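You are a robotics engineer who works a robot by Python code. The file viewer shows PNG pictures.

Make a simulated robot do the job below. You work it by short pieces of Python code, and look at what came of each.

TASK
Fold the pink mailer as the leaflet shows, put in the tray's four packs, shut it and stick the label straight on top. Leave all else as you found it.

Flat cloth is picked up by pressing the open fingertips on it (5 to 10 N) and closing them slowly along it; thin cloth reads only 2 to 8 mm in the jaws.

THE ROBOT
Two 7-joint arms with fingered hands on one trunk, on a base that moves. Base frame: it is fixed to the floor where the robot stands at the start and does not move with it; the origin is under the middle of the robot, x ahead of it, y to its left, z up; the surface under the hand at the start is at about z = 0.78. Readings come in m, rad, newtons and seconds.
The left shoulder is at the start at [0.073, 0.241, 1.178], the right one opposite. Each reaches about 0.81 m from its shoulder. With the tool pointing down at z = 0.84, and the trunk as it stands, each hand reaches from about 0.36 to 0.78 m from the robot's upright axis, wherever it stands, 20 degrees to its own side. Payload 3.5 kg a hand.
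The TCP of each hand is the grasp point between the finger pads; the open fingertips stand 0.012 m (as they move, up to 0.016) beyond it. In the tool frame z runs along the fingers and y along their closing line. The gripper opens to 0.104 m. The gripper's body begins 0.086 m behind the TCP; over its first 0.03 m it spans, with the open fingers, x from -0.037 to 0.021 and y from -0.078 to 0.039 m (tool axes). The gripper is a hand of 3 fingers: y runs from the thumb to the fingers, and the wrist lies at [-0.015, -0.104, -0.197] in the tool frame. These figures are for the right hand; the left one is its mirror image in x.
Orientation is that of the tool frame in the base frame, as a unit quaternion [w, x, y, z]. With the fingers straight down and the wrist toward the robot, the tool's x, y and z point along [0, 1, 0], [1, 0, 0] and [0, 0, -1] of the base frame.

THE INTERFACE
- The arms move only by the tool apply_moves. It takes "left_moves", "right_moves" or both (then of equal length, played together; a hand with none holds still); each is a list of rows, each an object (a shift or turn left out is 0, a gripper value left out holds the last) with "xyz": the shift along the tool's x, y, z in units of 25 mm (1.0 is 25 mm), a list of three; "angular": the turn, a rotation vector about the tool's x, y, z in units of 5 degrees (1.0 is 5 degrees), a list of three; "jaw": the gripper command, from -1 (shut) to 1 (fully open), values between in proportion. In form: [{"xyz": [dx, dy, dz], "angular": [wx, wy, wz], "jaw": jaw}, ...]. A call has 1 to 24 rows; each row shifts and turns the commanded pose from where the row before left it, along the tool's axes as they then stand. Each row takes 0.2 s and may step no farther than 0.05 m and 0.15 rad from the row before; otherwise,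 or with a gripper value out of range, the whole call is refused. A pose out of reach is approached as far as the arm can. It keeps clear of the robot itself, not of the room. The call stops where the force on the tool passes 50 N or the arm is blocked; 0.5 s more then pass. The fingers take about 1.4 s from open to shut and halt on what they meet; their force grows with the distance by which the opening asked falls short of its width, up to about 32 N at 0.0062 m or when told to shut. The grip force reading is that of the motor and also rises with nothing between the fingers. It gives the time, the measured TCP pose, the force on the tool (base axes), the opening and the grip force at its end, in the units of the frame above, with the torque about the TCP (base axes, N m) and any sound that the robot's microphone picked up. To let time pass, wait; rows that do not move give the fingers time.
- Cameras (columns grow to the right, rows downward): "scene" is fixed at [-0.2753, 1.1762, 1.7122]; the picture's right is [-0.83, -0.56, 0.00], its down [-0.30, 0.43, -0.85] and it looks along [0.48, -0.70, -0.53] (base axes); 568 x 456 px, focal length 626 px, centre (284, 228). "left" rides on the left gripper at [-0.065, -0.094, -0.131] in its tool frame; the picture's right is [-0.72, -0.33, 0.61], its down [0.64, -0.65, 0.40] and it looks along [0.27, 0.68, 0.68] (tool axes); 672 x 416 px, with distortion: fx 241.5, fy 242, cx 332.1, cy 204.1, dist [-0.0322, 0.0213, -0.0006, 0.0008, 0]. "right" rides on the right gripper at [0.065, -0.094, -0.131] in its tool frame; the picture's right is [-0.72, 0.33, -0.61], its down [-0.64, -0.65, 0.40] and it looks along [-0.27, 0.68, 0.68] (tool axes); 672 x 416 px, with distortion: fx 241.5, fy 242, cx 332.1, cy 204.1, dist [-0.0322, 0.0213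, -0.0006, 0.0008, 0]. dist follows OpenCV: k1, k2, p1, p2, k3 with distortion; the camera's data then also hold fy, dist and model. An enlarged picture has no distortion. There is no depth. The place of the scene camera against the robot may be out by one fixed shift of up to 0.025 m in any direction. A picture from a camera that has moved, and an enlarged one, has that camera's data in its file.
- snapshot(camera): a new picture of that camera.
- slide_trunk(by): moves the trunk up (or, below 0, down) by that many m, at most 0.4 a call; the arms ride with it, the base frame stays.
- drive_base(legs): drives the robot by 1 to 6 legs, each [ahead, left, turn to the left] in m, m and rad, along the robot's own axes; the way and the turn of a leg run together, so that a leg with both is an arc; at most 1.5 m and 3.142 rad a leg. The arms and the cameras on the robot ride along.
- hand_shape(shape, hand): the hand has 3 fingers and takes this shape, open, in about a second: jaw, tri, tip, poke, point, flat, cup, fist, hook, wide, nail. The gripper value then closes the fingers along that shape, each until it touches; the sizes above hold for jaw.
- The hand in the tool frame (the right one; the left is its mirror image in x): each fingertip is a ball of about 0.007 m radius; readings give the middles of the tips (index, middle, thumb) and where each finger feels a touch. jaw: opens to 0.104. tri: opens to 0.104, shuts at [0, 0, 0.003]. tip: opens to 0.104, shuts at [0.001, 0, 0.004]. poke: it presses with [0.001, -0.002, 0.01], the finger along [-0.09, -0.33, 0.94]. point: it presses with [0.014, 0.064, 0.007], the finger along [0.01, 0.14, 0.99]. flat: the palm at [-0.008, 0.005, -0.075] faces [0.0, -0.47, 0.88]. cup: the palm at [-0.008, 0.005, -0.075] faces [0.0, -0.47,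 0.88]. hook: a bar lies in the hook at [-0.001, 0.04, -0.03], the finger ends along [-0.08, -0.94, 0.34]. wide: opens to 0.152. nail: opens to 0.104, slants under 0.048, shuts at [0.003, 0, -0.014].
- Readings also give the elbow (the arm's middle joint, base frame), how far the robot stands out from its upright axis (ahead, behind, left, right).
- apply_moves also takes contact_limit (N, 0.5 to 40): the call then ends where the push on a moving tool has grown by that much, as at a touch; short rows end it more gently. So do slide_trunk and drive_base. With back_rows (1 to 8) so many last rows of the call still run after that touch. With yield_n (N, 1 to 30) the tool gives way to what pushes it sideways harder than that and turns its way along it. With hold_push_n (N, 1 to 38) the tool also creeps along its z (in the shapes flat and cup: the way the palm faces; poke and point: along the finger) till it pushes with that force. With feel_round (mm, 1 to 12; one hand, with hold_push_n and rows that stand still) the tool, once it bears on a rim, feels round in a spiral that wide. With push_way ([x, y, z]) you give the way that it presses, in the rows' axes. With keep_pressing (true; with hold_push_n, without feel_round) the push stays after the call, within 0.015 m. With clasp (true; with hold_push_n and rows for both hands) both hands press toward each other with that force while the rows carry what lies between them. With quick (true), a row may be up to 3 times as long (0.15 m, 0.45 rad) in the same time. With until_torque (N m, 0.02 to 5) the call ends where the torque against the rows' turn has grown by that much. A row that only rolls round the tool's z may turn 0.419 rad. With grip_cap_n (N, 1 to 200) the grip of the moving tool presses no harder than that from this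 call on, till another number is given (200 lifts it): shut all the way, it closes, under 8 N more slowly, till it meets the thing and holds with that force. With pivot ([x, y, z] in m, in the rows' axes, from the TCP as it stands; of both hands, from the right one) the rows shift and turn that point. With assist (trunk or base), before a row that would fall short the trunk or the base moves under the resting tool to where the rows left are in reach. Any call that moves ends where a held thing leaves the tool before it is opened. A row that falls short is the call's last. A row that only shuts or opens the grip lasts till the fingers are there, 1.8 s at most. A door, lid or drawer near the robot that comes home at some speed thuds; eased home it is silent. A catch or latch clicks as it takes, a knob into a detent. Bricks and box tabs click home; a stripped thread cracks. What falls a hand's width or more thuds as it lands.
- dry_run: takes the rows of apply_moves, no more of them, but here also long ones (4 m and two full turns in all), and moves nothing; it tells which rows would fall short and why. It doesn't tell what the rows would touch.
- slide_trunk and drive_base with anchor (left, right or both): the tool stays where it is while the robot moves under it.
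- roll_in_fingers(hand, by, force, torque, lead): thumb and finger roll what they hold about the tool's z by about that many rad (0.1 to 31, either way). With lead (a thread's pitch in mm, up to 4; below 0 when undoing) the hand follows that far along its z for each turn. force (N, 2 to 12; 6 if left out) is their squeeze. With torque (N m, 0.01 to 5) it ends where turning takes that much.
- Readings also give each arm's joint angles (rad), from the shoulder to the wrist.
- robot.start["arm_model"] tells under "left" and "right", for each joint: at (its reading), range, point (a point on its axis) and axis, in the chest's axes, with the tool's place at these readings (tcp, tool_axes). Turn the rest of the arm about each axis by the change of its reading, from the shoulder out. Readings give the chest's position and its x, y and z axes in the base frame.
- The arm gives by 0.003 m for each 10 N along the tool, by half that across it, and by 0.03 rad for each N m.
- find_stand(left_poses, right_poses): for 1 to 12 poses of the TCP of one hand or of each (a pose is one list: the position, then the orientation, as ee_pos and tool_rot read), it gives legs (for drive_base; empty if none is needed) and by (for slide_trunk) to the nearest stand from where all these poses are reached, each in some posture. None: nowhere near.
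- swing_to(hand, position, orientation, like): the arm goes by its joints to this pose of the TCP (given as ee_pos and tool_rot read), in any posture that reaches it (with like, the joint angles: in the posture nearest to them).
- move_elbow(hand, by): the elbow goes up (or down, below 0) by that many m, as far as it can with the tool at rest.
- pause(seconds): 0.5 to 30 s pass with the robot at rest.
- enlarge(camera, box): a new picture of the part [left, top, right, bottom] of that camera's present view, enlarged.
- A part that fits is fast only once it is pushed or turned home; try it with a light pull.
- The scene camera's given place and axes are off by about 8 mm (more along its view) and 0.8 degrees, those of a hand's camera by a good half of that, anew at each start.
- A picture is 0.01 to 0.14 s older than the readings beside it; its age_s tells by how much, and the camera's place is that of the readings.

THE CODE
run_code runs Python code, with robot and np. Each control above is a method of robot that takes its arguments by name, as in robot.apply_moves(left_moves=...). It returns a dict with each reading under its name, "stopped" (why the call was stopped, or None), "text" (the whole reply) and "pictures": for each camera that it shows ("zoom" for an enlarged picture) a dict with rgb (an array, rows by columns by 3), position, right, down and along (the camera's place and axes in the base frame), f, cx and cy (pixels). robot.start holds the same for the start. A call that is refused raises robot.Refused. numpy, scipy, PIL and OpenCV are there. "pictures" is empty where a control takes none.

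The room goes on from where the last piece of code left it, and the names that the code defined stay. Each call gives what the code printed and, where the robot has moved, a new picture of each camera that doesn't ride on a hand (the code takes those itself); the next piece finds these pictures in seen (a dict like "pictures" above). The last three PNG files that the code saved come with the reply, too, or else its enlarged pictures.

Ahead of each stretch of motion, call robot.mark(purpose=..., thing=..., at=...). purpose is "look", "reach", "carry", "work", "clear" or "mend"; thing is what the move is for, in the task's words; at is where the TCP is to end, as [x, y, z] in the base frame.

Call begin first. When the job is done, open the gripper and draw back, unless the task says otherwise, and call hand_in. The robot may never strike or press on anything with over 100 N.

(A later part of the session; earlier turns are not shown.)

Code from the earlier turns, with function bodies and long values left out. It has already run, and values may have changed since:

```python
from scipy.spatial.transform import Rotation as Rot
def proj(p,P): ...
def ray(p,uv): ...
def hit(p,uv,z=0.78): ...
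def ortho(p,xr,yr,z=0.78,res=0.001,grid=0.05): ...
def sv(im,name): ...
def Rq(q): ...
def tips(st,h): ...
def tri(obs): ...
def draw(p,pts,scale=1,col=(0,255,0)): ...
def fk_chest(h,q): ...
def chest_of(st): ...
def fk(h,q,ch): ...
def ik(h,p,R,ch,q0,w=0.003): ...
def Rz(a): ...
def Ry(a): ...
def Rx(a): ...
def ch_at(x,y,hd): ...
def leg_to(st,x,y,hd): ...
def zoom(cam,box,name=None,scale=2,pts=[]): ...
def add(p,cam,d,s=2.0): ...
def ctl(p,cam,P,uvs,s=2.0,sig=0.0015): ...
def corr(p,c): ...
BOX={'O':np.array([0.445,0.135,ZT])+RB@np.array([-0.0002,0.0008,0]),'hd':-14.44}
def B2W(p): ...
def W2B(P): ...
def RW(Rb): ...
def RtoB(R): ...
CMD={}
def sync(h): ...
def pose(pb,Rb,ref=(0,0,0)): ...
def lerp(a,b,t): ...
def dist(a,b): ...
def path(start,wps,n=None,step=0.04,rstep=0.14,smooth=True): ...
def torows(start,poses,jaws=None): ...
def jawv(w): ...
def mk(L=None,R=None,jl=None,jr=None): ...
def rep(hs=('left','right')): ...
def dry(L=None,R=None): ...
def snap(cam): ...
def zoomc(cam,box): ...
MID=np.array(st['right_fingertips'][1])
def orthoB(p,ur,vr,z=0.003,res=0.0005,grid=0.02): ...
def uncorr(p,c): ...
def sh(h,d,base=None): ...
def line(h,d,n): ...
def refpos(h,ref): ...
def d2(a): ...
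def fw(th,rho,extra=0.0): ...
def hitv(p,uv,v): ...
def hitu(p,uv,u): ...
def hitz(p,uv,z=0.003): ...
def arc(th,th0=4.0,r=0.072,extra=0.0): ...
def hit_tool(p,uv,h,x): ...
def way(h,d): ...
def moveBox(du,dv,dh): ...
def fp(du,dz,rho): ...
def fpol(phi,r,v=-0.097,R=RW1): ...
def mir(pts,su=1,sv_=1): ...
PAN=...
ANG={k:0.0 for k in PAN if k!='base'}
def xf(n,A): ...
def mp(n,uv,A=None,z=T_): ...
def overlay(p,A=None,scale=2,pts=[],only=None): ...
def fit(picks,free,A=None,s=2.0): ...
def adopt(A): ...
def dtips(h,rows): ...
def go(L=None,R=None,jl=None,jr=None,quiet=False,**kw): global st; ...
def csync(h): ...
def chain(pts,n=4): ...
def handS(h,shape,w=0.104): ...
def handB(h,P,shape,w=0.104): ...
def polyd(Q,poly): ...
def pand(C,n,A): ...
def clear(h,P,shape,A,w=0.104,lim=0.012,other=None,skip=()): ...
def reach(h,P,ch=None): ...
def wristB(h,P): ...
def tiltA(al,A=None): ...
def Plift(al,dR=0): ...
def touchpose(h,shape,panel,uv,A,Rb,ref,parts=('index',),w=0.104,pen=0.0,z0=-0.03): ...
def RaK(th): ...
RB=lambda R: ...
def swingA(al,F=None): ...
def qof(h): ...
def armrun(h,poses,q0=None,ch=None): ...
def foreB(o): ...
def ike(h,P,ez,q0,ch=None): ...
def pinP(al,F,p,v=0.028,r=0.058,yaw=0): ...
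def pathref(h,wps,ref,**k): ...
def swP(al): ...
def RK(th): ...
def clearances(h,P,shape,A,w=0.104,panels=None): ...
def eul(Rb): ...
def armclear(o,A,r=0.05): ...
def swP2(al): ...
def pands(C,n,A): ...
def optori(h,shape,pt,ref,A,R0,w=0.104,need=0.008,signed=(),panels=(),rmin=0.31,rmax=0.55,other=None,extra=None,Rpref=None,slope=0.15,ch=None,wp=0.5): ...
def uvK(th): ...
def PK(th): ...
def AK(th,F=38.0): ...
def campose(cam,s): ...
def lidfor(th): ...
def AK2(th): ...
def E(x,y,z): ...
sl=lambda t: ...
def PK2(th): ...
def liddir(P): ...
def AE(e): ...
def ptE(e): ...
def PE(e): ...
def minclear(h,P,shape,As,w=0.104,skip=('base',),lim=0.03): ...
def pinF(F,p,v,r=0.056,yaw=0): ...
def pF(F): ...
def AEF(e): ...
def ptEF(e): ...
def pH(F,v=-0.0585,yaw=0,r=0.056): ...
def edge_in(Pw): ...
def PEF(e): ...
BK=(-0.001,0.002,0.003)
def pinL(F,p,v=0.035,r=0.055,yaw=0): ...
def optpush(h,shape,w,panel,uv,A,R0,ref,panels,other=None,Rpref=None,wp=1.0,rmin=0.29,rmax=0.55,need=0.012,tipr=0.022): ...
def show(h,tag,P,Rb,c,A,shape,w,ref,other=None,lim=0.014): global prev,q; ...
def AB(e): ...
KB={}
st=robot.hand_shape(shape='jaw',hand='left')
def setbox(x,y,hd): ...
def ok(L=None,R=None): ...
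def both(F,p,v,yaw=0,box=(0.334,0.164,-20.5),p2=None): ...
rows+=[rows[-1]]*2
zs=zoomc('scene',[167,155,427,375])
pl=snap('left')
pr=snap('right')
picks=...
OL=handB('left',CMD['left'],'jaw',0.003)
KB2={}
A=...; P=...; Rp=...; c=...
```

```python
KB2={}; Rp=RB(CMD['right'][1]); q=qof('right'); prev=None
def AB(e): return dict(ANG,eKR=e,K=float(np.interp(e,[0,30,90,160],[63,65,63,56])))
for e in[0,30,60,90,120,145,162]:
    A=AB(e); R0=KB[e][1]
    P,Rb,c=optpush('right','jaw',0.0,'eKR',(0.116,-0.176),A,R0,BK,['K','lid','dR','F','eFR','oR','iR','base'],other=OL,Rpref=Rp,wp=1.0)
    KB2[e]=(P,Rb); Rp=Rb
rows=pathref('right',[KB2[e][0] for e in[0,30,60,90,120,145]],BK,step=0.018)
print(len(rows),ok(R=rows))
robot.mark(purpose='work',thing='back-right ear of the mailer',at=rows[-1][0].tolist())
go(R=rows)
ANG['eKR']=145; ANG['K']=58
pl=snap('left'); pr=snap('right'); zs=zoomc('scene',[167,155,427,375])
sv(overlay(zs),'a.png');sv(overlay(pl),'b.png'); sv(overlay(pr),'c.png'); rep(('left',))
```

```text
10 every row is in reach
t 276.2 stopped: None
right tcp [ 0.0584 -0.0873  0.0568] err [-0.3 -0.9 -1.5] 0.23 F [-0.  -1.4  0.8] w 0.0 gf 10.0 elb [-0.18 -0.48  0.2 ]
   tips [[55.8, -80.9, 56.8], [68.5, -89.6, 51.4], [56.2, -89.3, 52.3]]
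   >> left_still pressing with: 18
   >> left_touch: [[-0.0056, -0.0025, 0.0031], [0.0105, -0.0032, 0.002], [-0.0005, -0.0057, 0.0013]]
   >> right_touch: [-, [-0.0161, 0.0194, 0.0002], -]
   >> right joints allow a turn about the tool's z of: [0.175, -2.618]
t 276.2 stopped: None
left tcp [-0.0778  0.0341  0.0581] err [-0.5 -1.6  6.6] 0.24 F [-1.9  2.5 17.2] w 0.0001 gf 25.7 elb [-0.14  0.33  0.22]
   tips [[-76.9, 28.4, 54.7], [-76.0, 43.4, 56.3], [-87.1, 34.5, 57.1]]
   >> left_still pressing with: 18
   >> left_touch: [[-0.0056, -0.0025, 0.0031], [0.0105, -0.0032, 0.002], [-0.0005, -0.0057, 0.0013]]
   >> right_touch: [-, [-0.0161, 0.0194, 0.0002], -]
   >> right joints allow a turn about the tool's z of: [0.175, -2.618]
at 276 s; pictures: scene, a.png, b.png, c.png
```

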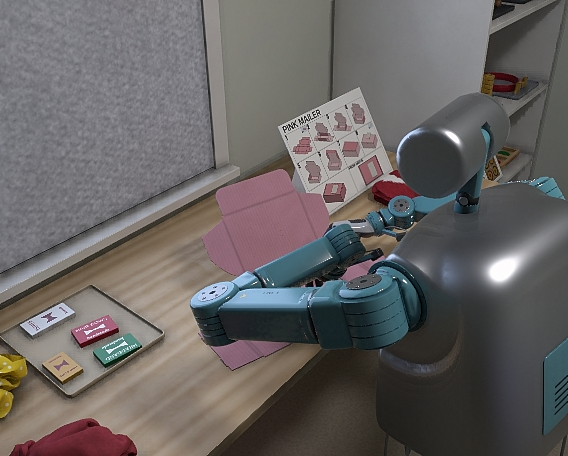

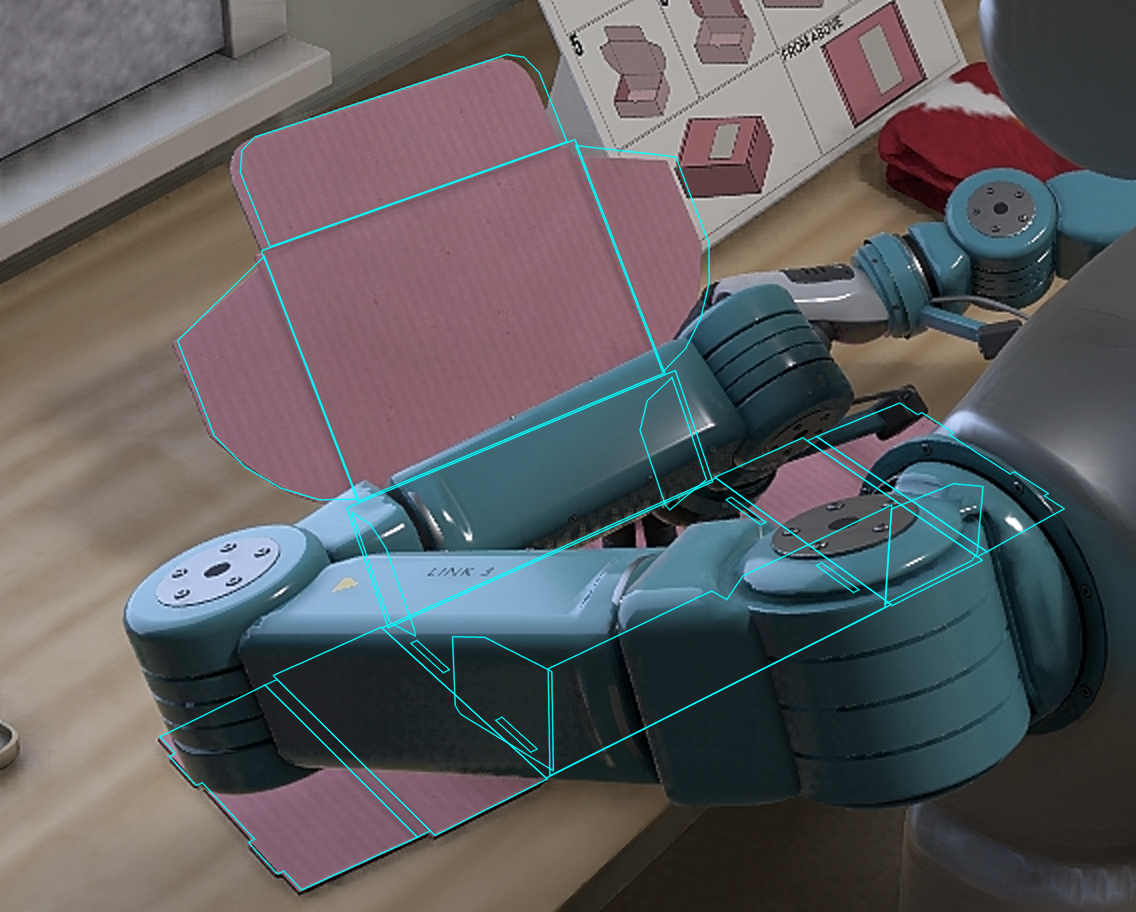

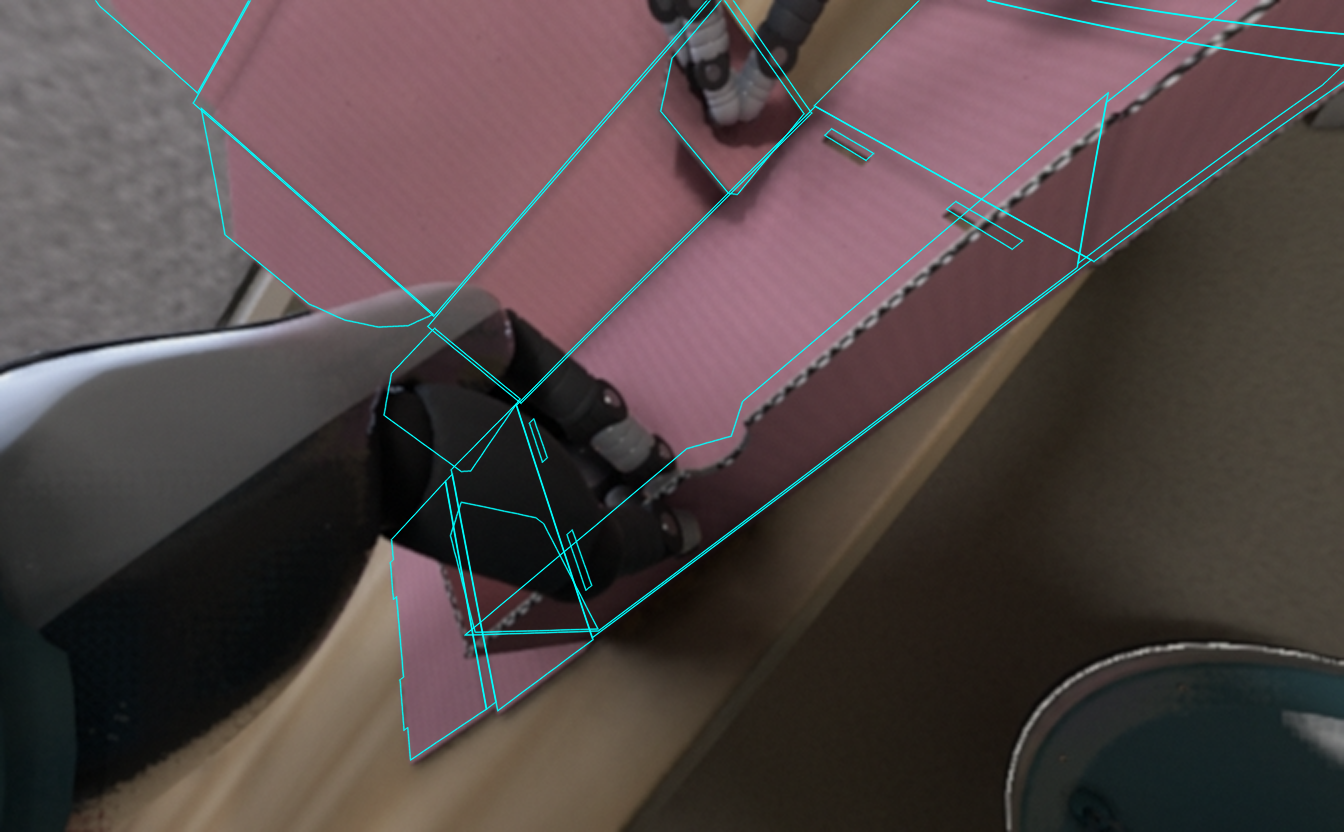

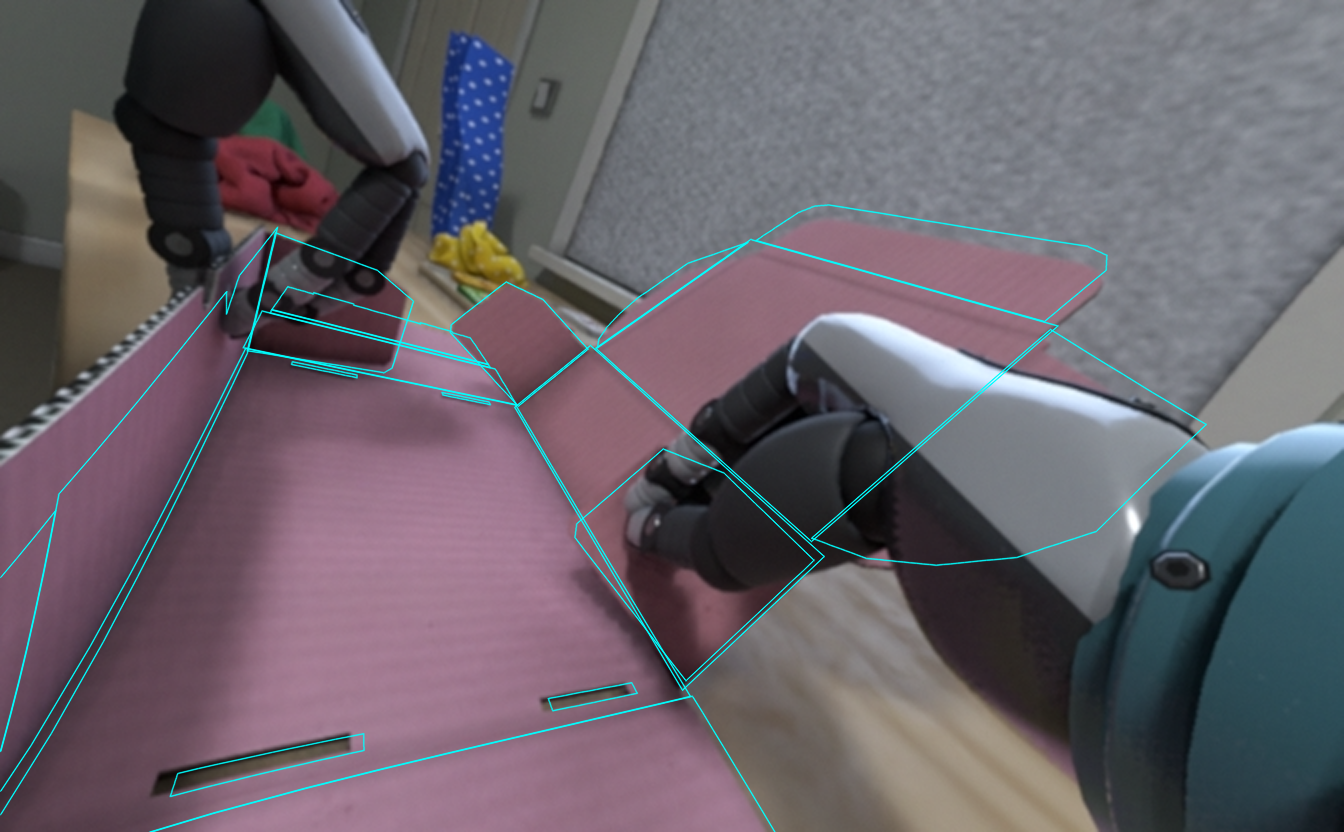

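```python
ANG['F']=85; ANG['K']=57
def AB(e): return dict(ANG,eKR=e,K=float(np.interp(e,[60,90,145,165],[60,60,57,53])))
P,Rb,c=optpush('right','jaw',0.0,'eKR',(0.116,-0.176),AB(164),KB2[162][1],BK,['K','lid','dR','F','eFR','oR','iR','base'],other=OL,Rpref=KB2[145][1],wp=1.0)
KB2[164]=(P,Rb); q=qof('right'); prev=None; show('right',164,P,Rb,c,AB(164),'jaw',0.0,BK)
RN=Rz(20)@E(72,0,0)
def nud(K,l,off=0.0,v=-0.125,R=None,s=0.075):
    A=dict(ANG,K=K,lid=l,eKR=80); Rn,_=xf('dR',A); R=RN if R is None else R
    return pose(mp('dR',(0.154+s,v),A,z=0)-Rn[:,2]*(0.007+off),R,MID),A
for R_ in(E(72,0,0),Rz(10)@E(72,0,0),RN,Rz(10)@E(72,0,0)@np.eye(3),Ry(25)@Rz(10)@E(72,0,0)):
  q=qof('right'); prev=None
  for K,l,off,v in[(58,-4,0.012,-0.195),(58,-4,0.008,-0.125),(75,4,0,-0.125),(93,13,0,-0.125)]:
    P,A=nud(K,l,off,v,R_); show('right',(K,v),P,RB(P[1]),0,A,'jaw',0.104,MID,other=OL)
  print()
```

```text
164 [38. -2. 58.] 0.01 [ 0.076 -0.071  0.05 ] [ 0.023 -0.269  0.147] 0.418 m 0.72 j4 [(0, 'middle', 'eKR'), (12, 'index', 'eKR'), (12, 'thumb', 'eKR')] (0.094, 'iR')
(58, -0.195) [72.  0.  0.] 0 [ 0.175 -0.196  0.116] [ 0.012 -0.388  0.175] 0.414 m 0.13 j4 [(11, 'index', 'dR')] (0.125, 'table')
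(58, -0.125) [72.  0.  0.] 0 [ 0.176 -0.126  0.116] [ 0.013 -0.318  0.175] 0.4 m 0.17 j4 [(-10, 'index', 'dR'), (-4, 'middle', 'dR'), (3, 'index', 'lid'), (12, 'middle', 'lid')] (0.125, 'table')
(75, -0.125) [72.  0.  0.] 0 [ 0.12  -0.125  0.146] [-0.043 -0.318  0.204] 0.338 m 0.10 j4 [(-9, 'index', 'dR'), (-6, 'middle', 'dR'), (2, 'index', 'lid'), (7, 'middle', 'lid')] (0.147, 'eFR')
(93, -0.125) [72.  0.  0.] 0 [ 0.062 -0.125  0.15 ] [-0.101 -0.318  0.209] 0.284 m 0.14 j4 [(-5, 'index', 'dR'), (-1, 'middle', 'dR'), (6, 'index', 'lid'), (7, 'middle', 'lid')] (0.148, 'eFR')

(58, -0.195) [72. 10.  3.] 0 [ 0.175 -0.196  0.116] [ 0.048 -0.414  0.175] 0.453 m 0.15 j4 [(11, 'index', 'dR')] (0.125, 'table')
(58, -0.125) [72. 10.  3.] 0 [ 0.176 -0.126  0.116] [ 0.048 -0.344  0.175] 0.436 m 0.26 j4 [(-9, 'index', 'dR'), (3, 'index', 'lid'), (3, 'middle', 'dR'), (12, 'middle', 'lid')] (0.125, 'table')
(75, -0.125) [72. 10.  3.] 0 [ 0.12  -0.125  0.146] [-0.007 -0.343  0.204] 0.375 m 0.30 j4 [(-9, 'index', 'dR'), (0, 'middle', 'dR'), (2, 'index', 'lid'), (7, 'middle', 'lid')] (0.154, 'table')
(93, -0.125) [72. 10.  3.] 0 [ 0.062 -0.125  0.15 ] [-0.065 -0.343  0.209] 0.321 m 0.30 j4 [(0, 'middle', 'dR'), (3, 'index', 'dR'), (5, 'index', 'lid'), (7, 'middle', 'lid')] (0.147, 'dR')

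(58, -0.195) [71. 19.  6.] 0 [ 0.175 -0.196  0.116] [ 0.088 -0.433  0.175] 0.494 m 0.18 j4 [(11, 'index', 'dR')] (0.125, 'table')
(58, -0.125) [71. 19.  6.] 0 [ 0.176 -0.126  0.116] [ 0.088 -0.363  0.175] 0.476 m 0.25 j4 [(-9, 'index', 'dR'), (3, 'index', 'lid'), (8, 'middle', 'dR'), (12, 'middle', 'lid')] (0.125, 'table')
(75, -0.125) [71. 19.  6.] 0 [ 0.12  -0.125  0.146] [ 0.033 -0.362  0.204] 0.416 m 0.26 j4 [(-6, 'index', 'dR'), (0, 'middle', 'dR'), (2, 'index', 'lid'), (7, 'middle', 'lid')] (0.154, 'table')
(93, -0.125) [71. 19.  6.] 0 [ 0.062 -0.125  0.15 ] [-0.025 -0.362  0.209] 0.361 m 0.23 j4 [(0, 'middle', 'dR'), (2, 'index', 'dR'), (5, 'index', 'lid'), (7, 'middle', 'lid')] (0.147, 'dR')

(58, -0.195) [72. 10.  3.] 0 [ 0.175 -0.196  0.116] [ 0.048 -0.414  0.175] 0.453 m 0.15 j4 [(11, 'index', 'dR')] (0.125, 'table')
(58, -0.125) [72. 10.  3.] 0 [ 0.176 -0.126  0.116] [ 0.048 -0.344  0.175] 0.436 m 0.26 j4 [(-9, 'index', 'dR'), (3, 'index', 'lid'), (3, 'middle', 'dR'), (12, 'middle', 'lid')] (0.125, 'table')
(75, -0.125) [72. 10.  3.] 0 [ 0.12  -0.125  0.146] [-0.007 -0.343  0.204] 0.375 m 0.30 j4 [(-9, 'index', 'dR'), (0, 'middle', 'dR'), (2, 'index', 'lid'), (7, 'middle', 'lid')] (0.154, 'table')
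(93, -0.125) [72. 10.  3.] 0 [ 0.062 -0.125  0.15 ] [-0.065 -0.343  0.209] 0.321 m 0.30 j4 [(0, 'middle', 'dR'), (3, 'index', 'dR'), (5, 'index', 'lid'), (7, 'middle', 'lid')] (0.147, 'dR')

(58, -0.195) [ 77.  16. -22.] 0 [ 0.175 -0.196  0.116] [ 0.085 -0.414  0.223] 0.472 m 0.31 j4 [(14, 'index', 'dR')] (0.173, 'table')
(58, -0.125) [ 77.  16. -22.] 0 [ 0.176 -0.126  0.116] [ 0.085 -0.344  0.223] 0.456 m 0.41 j4 [(-4, 'index', 'dR'), (6, 'index', 'lid'), (8, 'middle', 'dR'), (12, 'middle', 'lid')] (0.154, 'dR')
(75, -0.125) [ 77.  16. -22.] 0 [ 0.12  -0.125  0.146] [ 0.03  -0.343  0.252] 0.397 m 0.51 j4 [(0, 'middle', 'dR'), (2, 'index', 'dR'), (5, 'index', 'lid'), (7, 'middle', 'lid')] (0.148, 'dR')
(93, -0.125) [ 77.  16. -22.] 0 [ 0.062 -0.125  0.15 ] [-0.028 -0.343  0.257] 0.34 m 0.42 j3 [(0, 'middle', 'dR'), (7, 'middle', 'lid'), (9, 'index', 'dR'), (11, 'index', 'lid')] (0.141, 'dR')
at 276 s; pictures: none, as the robot has not moved
```

```python
def off(P,Rb,panel,A,d): 
    Rn,_=xf(panel,A); return (P[0]-RW(Rn[:,2])*d,P[1])
def chk(h,rows,ws,As,other=None,lim=0.010,skip=('base',),shape='jaw'):
    for i,(P,w) in enumerate(zip(rows,ws)):
        out=[]
        for A in As: out+=clear(h,P,shape,A,w=w,lim=lim,other=other,skip=skip)
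        s_=set(); res=[]
        for x in sorted(out):
            if x[1:] not in s_: res.append(x); s_.add(x[1:])
        print(i,np.round(W2B(P[0]),3),eul(RB(P[1])),round(w,3),reach(h,P),res[:4])
def RNf(a): return Ry(a)@Rz(12)@E(72,0,0)
Arest=[dict(ANG,K=k,eKR=e) for k in(54,60) for e in(72,85)]
w1=[KB2[164][0]]
r1=pathref('right',w1,BK,n=2)+[KB2[164][0]]
c0=CMD['right']; CMD['right']=r1[-1]
back=[off(*KB2[145],'eKR',AB(145),0.004),off(*KB2[120],'eKR',AB(120),0.008),off(*KB2[90],'eKR',AB(90),0.012),pose((0.05,-0.185,0.075),E(52,15,45),BK)]
r2=pathref('right',back,BK,step=0.028)
CMD['right']=r2[-1]
Pent,_=nud(57,-4,0.016,-0.2,RNf(35))
r3=path(CMD['right'],[pose((0.085,-0.222,0.11),Rot.from_rotvec(0.5*Rot.from_matrix(RNf(35)@E(52,15,45).T).as_rotvec()).as_matrix()@E(52,15,45)),Pent],step=0.035)
CMD['right']=c0
rows=r1+r2+r3; n3=len(r3)
ws=[0]*(len(r1)+len(r2))+list(np.clip(np.linspace(-0.02,0.115,n3),0,0.104))
print(len(rows)); chk('right',rows,ws,Arest,other=OL,lim=0.015); print(ok(R=rows))
```

```text
18
0 [ 0.066 -0.08   0.055] [39. -1. 57.] 0 0.414 [(-13, 'thumb', 'eKR')]
1 [ 0.074 -0.074  0.052] [38. -2. 58.] 0 0.418 [(-14, 'thumb', 'eKR'), (9, 'middle', 'K'), (11, 'middle', 'lid')]
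2 [ 0.074 -0.074  0.052] [38. -2. 58.] 0 0.418 [(-14, 'thumb', 'eKR'), (9, 'middle', 'K'), (11, 'middle', 'lid')]
3 [ 0.055 -0.09   0.06 ] [40. -0. 57.] 0 0.407 [(-10, 'thumb', 'eKR')]
4 [ 0.045 -0.113  0.064] [45.  4. 55.] 0 0.415 [(-9, 'thumb', 'eKR'), (-2, 'middle', 'eKR'), (7, 'index', 'eKR')]
5 [ 0.045 -0.139  0.062] [45. 10. 54.] 0 0.436 [(-9, 'middle', 'eKR'), (-8, 'thumb', 'eKR'), (-4, 'index', 'eKR')]
6 [ 0.046 -0.164  0.067] [48. 14. 50.] 0 0.449 [(4, 'index', 'eKR'), (14, 'middle', 'eKR')]
7 [ 0.049 -0.188  0.077] [52. 15. 45.] 0 0.456 []
8 [ 0.056 -0.195  0.083] [54. 17. 38.] 0.0 0.46 []
9 [ 0.063 -0.202  0.09 ] [57. 19. 30.] 0.0 0.463 []
10 [ 0.07  -0.208  0.097] [60. 20. 23.] 0.01 0.467 []
11 [ 0.078 -0.215  0.103] [63. 22. 15.] 0.025 0.471 []
12 [ 0.085 -0.222  0.11 ] [66. 22.  7.] 0.04 0.475 []
13 [ 0.096 -0.22   0.119] [69. 23. -1.] 0.055 0.48 []
14 [ 0.107 -0.219  0.128] [72. 22. -8.] 0.07 0.485 []
15 [ 0.118 -0.217  0.137] [ 75.  22. -16.] 0.085 0.49 []
16 [ 0.129 -0.216  0.146] [ 79.  21. -24.] 0.1 0.496 [(15, 'index', 'dR')]
17 [ 0.14  -0.214  0.155] [ 81.  20. -32.] 0.104 0.503 []
every row is in reach
at 276 s; pictures: scene
```

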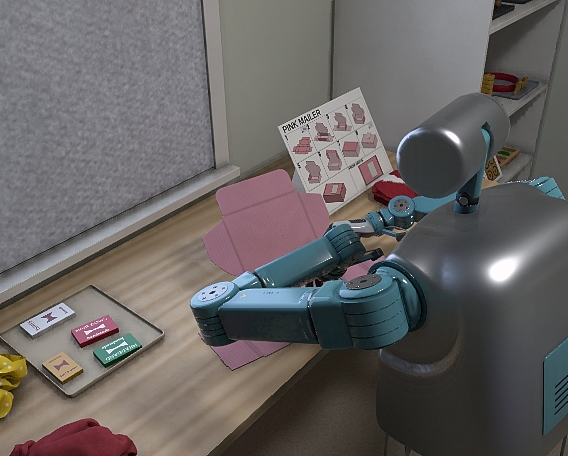

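```python
robot.mark(purpose='work',thing='back-right ear of the mailer',at=r1[-1][0].tolist())
go(R=r1,quiet=True); print(st['right_ft_force'])
robot.mark(purpose='reach',thing='lid of the mailer',at=r3[-1][0].tolist())
go(R=r2+r3,jr=[jawv(w) for w in ws[len(r1):]])
ANG['eKR']=80; ANG['K']=58
pl=snap('left'); pr=snap('right'); zs=zoomc('scene',[167,155,427,375])
sv(overlay(zs),'a.png');sv(overlay(pl),'b.png'); sv(overlay(pr),'c.png')
```

```text
[-0.4, 0.8, 0.1]
t 280.9 stopped: None
right tcp [ 0.1409 -0.2155  0.1552] err [ 0.9 -1.5 -0.1] 0.12 F [-0.1  0.9  0.2] w 0.0924 gf 0.0 elb [-0.15 -0.49  0.25]
   tips [[184.6, -198.9, 129.5], [174.5, -205.5, 115.2], [96.8, -224.1, 183.5]]
   >> left_still pressing with: 18
   >> left_touch: [[-0.0053, -0.0025, 0.0031], [0.0093, -0.0023, 0.0021], [-0.0003, -0.006, 0.0018]]
   >> right joints allow a turn about the tool's z of: [1.222, -1.396]
at 283 s; pictures: scene, a.png, b.png, c.png
```

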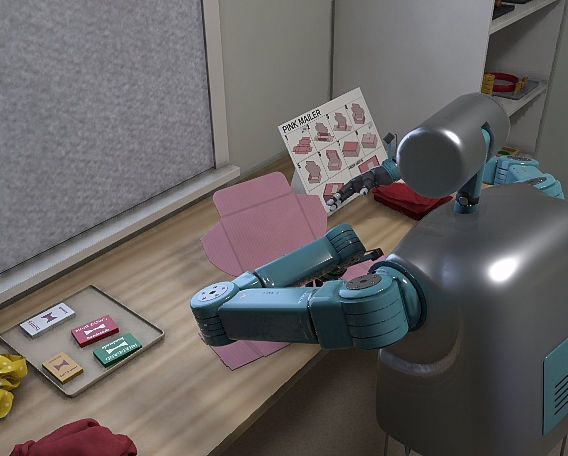

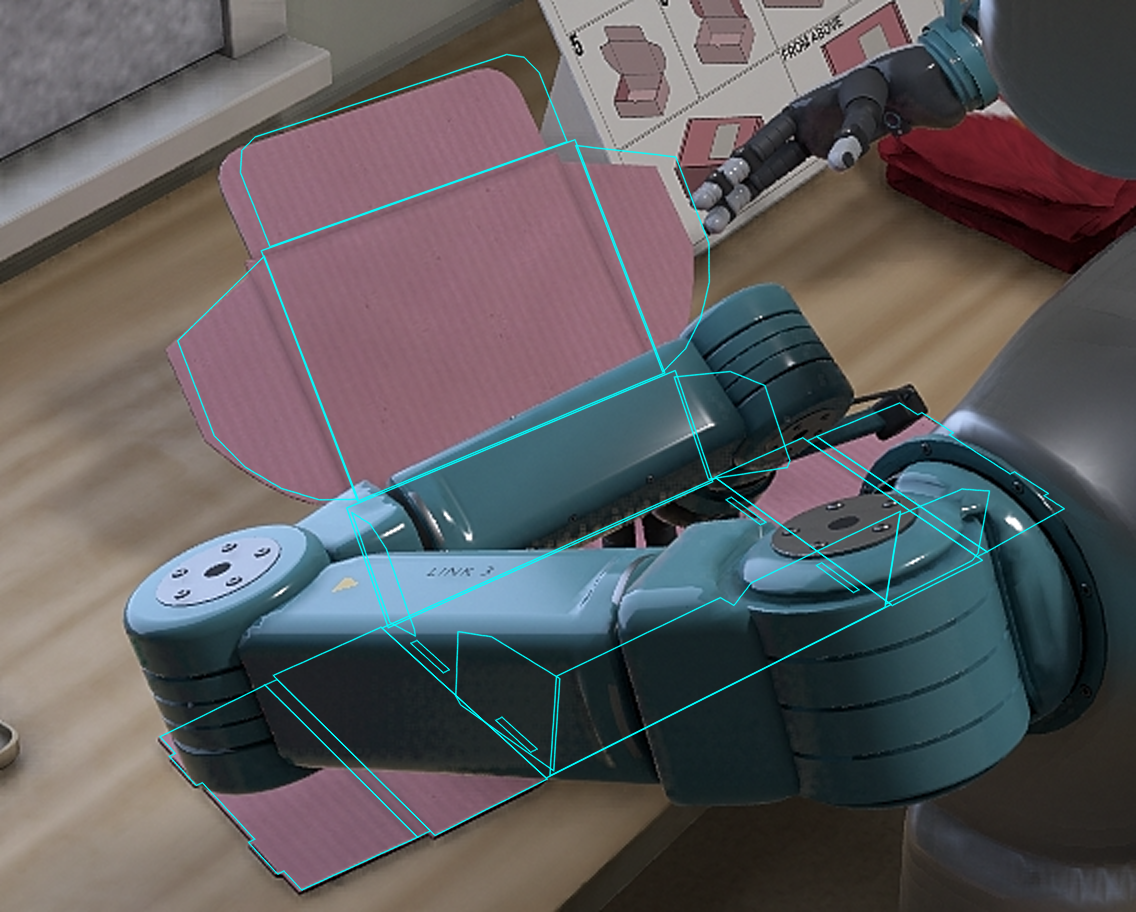

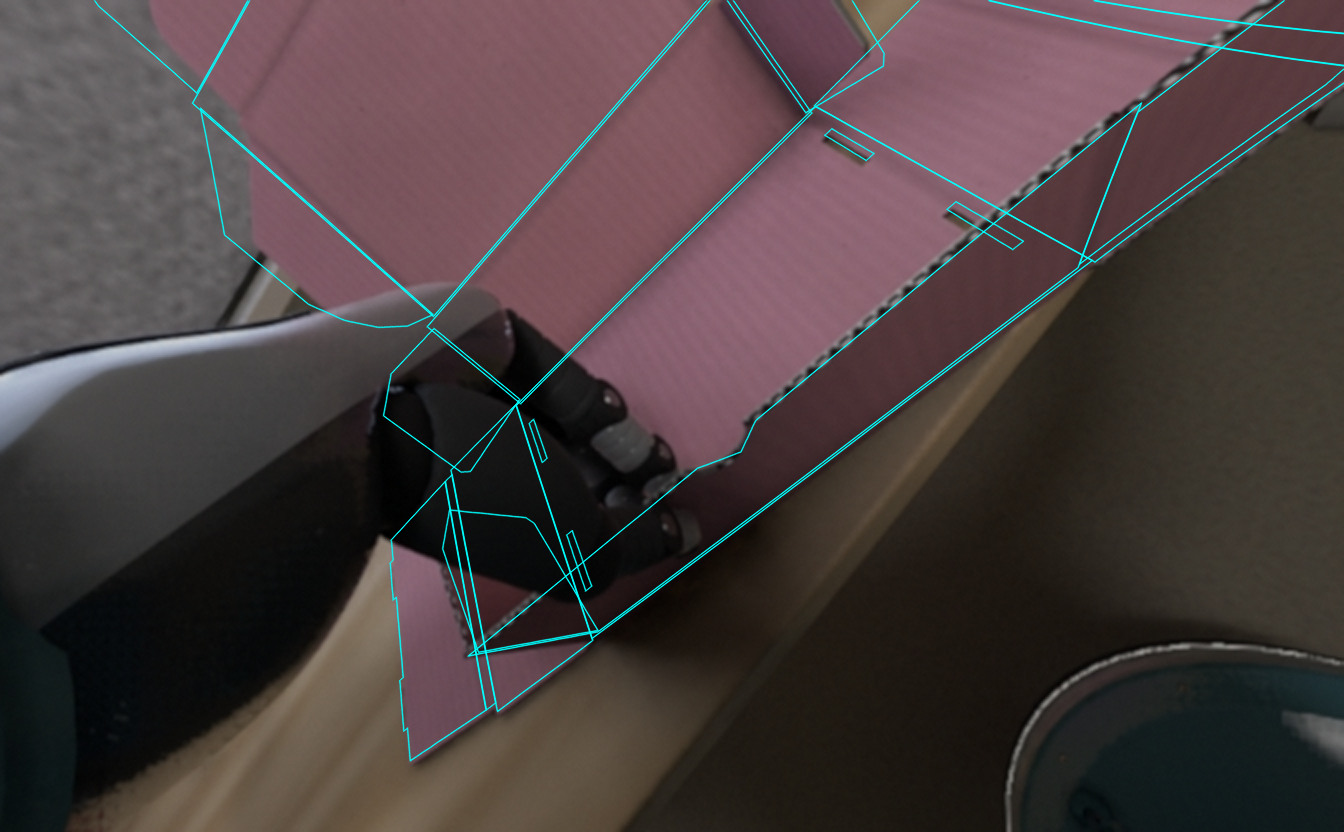

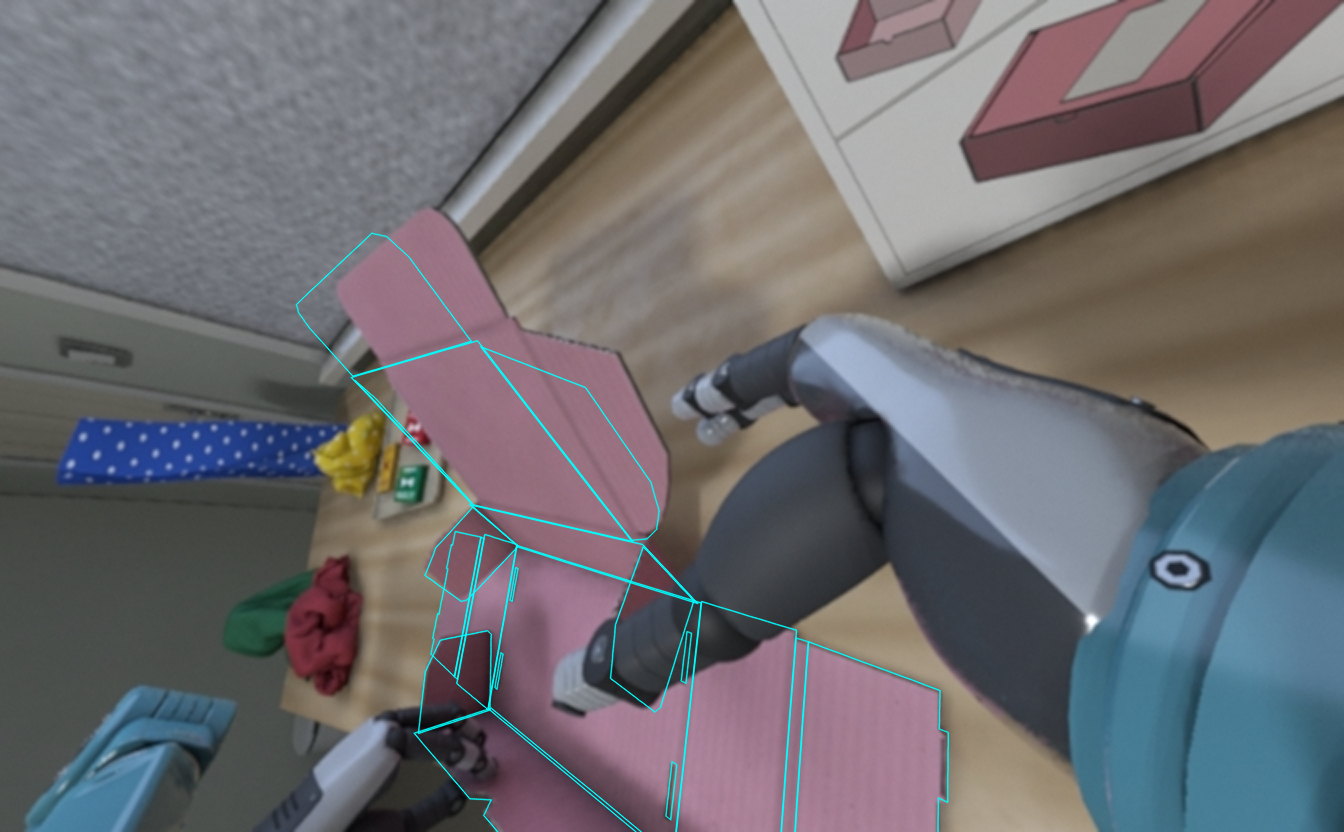

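```python
picks=[(pr,'lid',(0.3085,-0.113),(515,318)),(pr,'dR',(0.277,-0.176),(618,352)),(pr,'dR',(0.219,-0.176),(668,452)),
 (zs,'dR',(0.277,-0.176),(659,166)),(zs,'dL',(0.277,0.176),(167,349)),(pl,'eKR',(0.082,-0.1925),(869,46)),(pl,'K',(0.1535,-0.108),(722,0)),(pr,'K',(0.1535,-0.121),(650,543))]
A=fit(picks[:6]+picks[7:],['K','lid','dR','eKR']); adopt(A)
K0,l0=ANG['K'],ANG['lid']
keys=[(K0,l0,0.008,-0.2,35),(K0,l0,0.007,-0.126,35),(65,0,0,-0.126,30),(78,6,0,-0.126,21),(93,13,0,-0.126,10)]
Ps=[nud(K,l,o,v,RNf(a)) for K,l,o,v,a in keys]
for (P,A),k in zip(Ps,keys): print(k,np.round(W2B(P[0]+P[1]@MID),3),reach('right',P),clear('right',P,'jaw',A,lim=0.02,other=OL))
rows=pathref('right',[P for P,A in Ps],MID,step=0.022); print(len(rows)); chk('right',rows[:6],[0.104]*6,[ANG],other=OL); print(ok(R=rows))
sv(overlay(pr),'c.png')
```

```text
{'K': np.float64(50.6), 'lid': np.float64(-2.6), 'dR': np.float64(0.8), 'eKR': np.float64(81.1)} res mm [-1.8 -1.9  0.1  1.   1.4  1.2 -1.7 -0.2 -0.6  0.5  0.5  0.5  0.  -7.4]
(np.float64(50.62258795857545), np.float64(-2.6200697972038194), 0.008, -0.2, 35) [ 0.188 -0.2    0.105] 0.512 [(16, 'index', 'dR')]
(np.float64(50.62258795857545), np.float64(-2.6200697972038194), 0.007, -0.126, 35) [ 0.188 -0.126  0.105] 0.495 [(-3, 'index', 'dR'), (7, 'index', 'lid'), (7, 'middle', 'dR'), (12, 'middle', 'lid')]
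(65, 0, 0, -0.126, 30) [ 0.15  -0.126  0.133] 0.444 [(-2, 'index', 'dR'), (0, 'middle', 'dR'), (4, 'index', 'lid'), (8, 'middle', 'lid')]
(78, 6, 0, -0.126, 21) [ 0.111 -0.126  0.148] 0.39 [(0, 'middle', 'dR'), (2, 'index', 'dR'), (6, 'index', 'lid'), (8, 'middle', 'lid')]
(93, 13, 0, -0.126, 10) [ 0.063 -0.126  0.15 ] 0.333 [(0, 'middle', 'dR'), (5, 'index', 'dR'), (8, 'index', 'lid'), (8, 'middle', 'lid')]
11
0 [ 0.148 -0.204  0.148] [ 81.  20. -32.] 0.104 0.509 [(9, 'index', 'dR')]
1 [ 0.148 -0.184  0.148] [ 81.  20. -32.] 0.104 0.504 [(4, 'index', 'dR'), (7, 'middle', 'dR')]
2 [ 0.148 -0.163  0.148] [ 81.  20. -32.] 0.104 0.499 [(3, 'index', 'dR'), (7, 'middle', 'dR')]
3 [ 0.148 -0.143  0.148] [ 81.  20. -32.] 0.104 0.495 [(0, 'index', 'dR'), (7, 'middle', 'dR'), (10, 'index', 'lid')]
4 [ 0.134 -0.139  0.156] [ 81.  20. -30.] 0.104 0.477 [(-10, 'index', 'dR'), (-7, 'middle', 'dR'), (3, 'index', 'lid'), (6, 'middle', 'lid')]
5 [ 0.116 -0.139  0.167] [ 80.  19. -28.] 0.104 0.456 [(-1, 'middle', 'dR'), (9, 'index', 'dR')]
every row is in reach
at 285 s; pictures: scene, c.png
```

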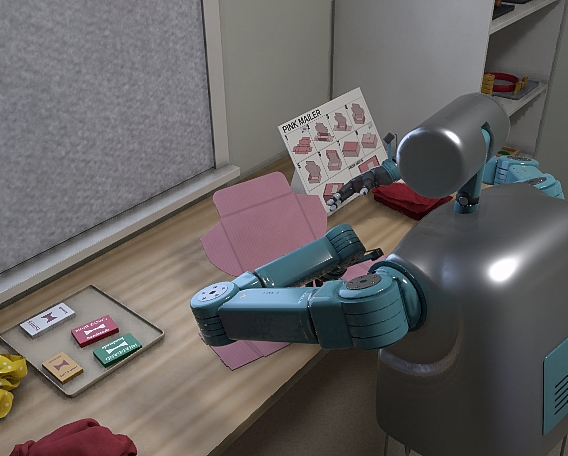

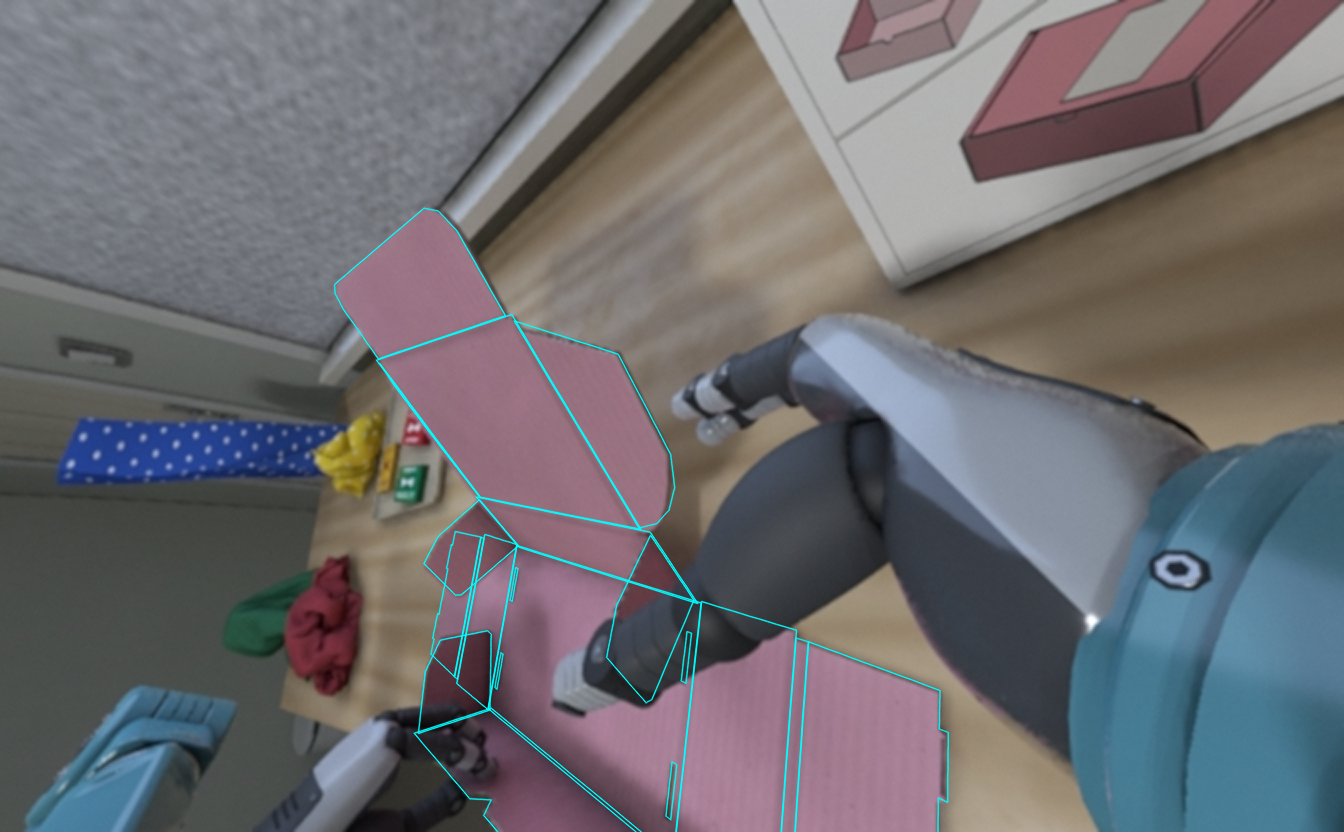

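```python
keys=[(K0,l0,0.016,-0.19,40),(K0,l0,0.012,-0.126,40),(65,0,0,-0.126,31),(78,6,0,-0.126,21),(93,13,0,-0.126,10)]
Ps=[nud(K,l,o,v,RNf(a)) for K,l,o,v,a in keys]
rows=pathref('right',[P for P,A in Ps],MID,step=0.021); print(len(rows)); chk('right',rows[:5],[0.104]*5,[ANG],other=OL); print(ok(R=rows))
robot.mark(purpose='work',thing='back wall of the mailer',at=rows[-1][0].tolist())
go(R=rows,jr=1.0)
ANG['K']=93; ANG['lid']=13
pl=snap('left'); pr=snap('right'); zs=zoomc('scene',[167,155,427,375])
sv(overlay(zs),'a.png');sv(overlay(pl),'b.png'); sv(overlay(pr),'c.png')
```

```text
11
0 [ 0.157 -0.204  0.146] [ 83.  20. -37.] 0.104 0.523 []
1 [ 0.157 -0.184  0.146] [ 83.  20. -37.] 0.104 0.518 []
2 [ 0.156 -0.163  0.147] [ 83.  20. -37.] 0.104 0.513 []
3 [ 0.156 -0.142  0.147] [ 83.  20. -37.] 0.104 0.509 [(5, 'index', 'dR')]
4 [ 0.139 -0.139  0.156] [ 82.  20. -34.] 0.104 0.487 [(-11, 'index', 'dR'), (-6, 'middle', 'dR'), (2, 'index', 'lid'), (6, 'middle', 'lid')]
every row is in reach
t 290.5 stopped: None
right tcp [ 0.0081 -0.1393  0.1731] err [ 0.1 -0.5  1.1] 0.39 F [ 1.1 -1.   0.1] w 0.0969 gf 0.0 elb [-0.23 -0.55  0.27]
   tips [[64.3, -122.8, 168.2], [64.9, -127.5, 151.2], [-49.2, -150.8, 184.0]]
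   >> left_still pressing with: 18
   >> left_touch: [[-0.0059, -0.0035, 0.0036], [0.0099, -0.003, 0.0015], [0.0007, -0.0054, 0.002]]
   >> right_touch: [-, [-0.012, 0.0563, 0.0051], -]
   >> right joints allow a turn about the tool's z of: [0.0, 0.0]
at 293 s; pictures: scene, a.png, b.png, c.png
```

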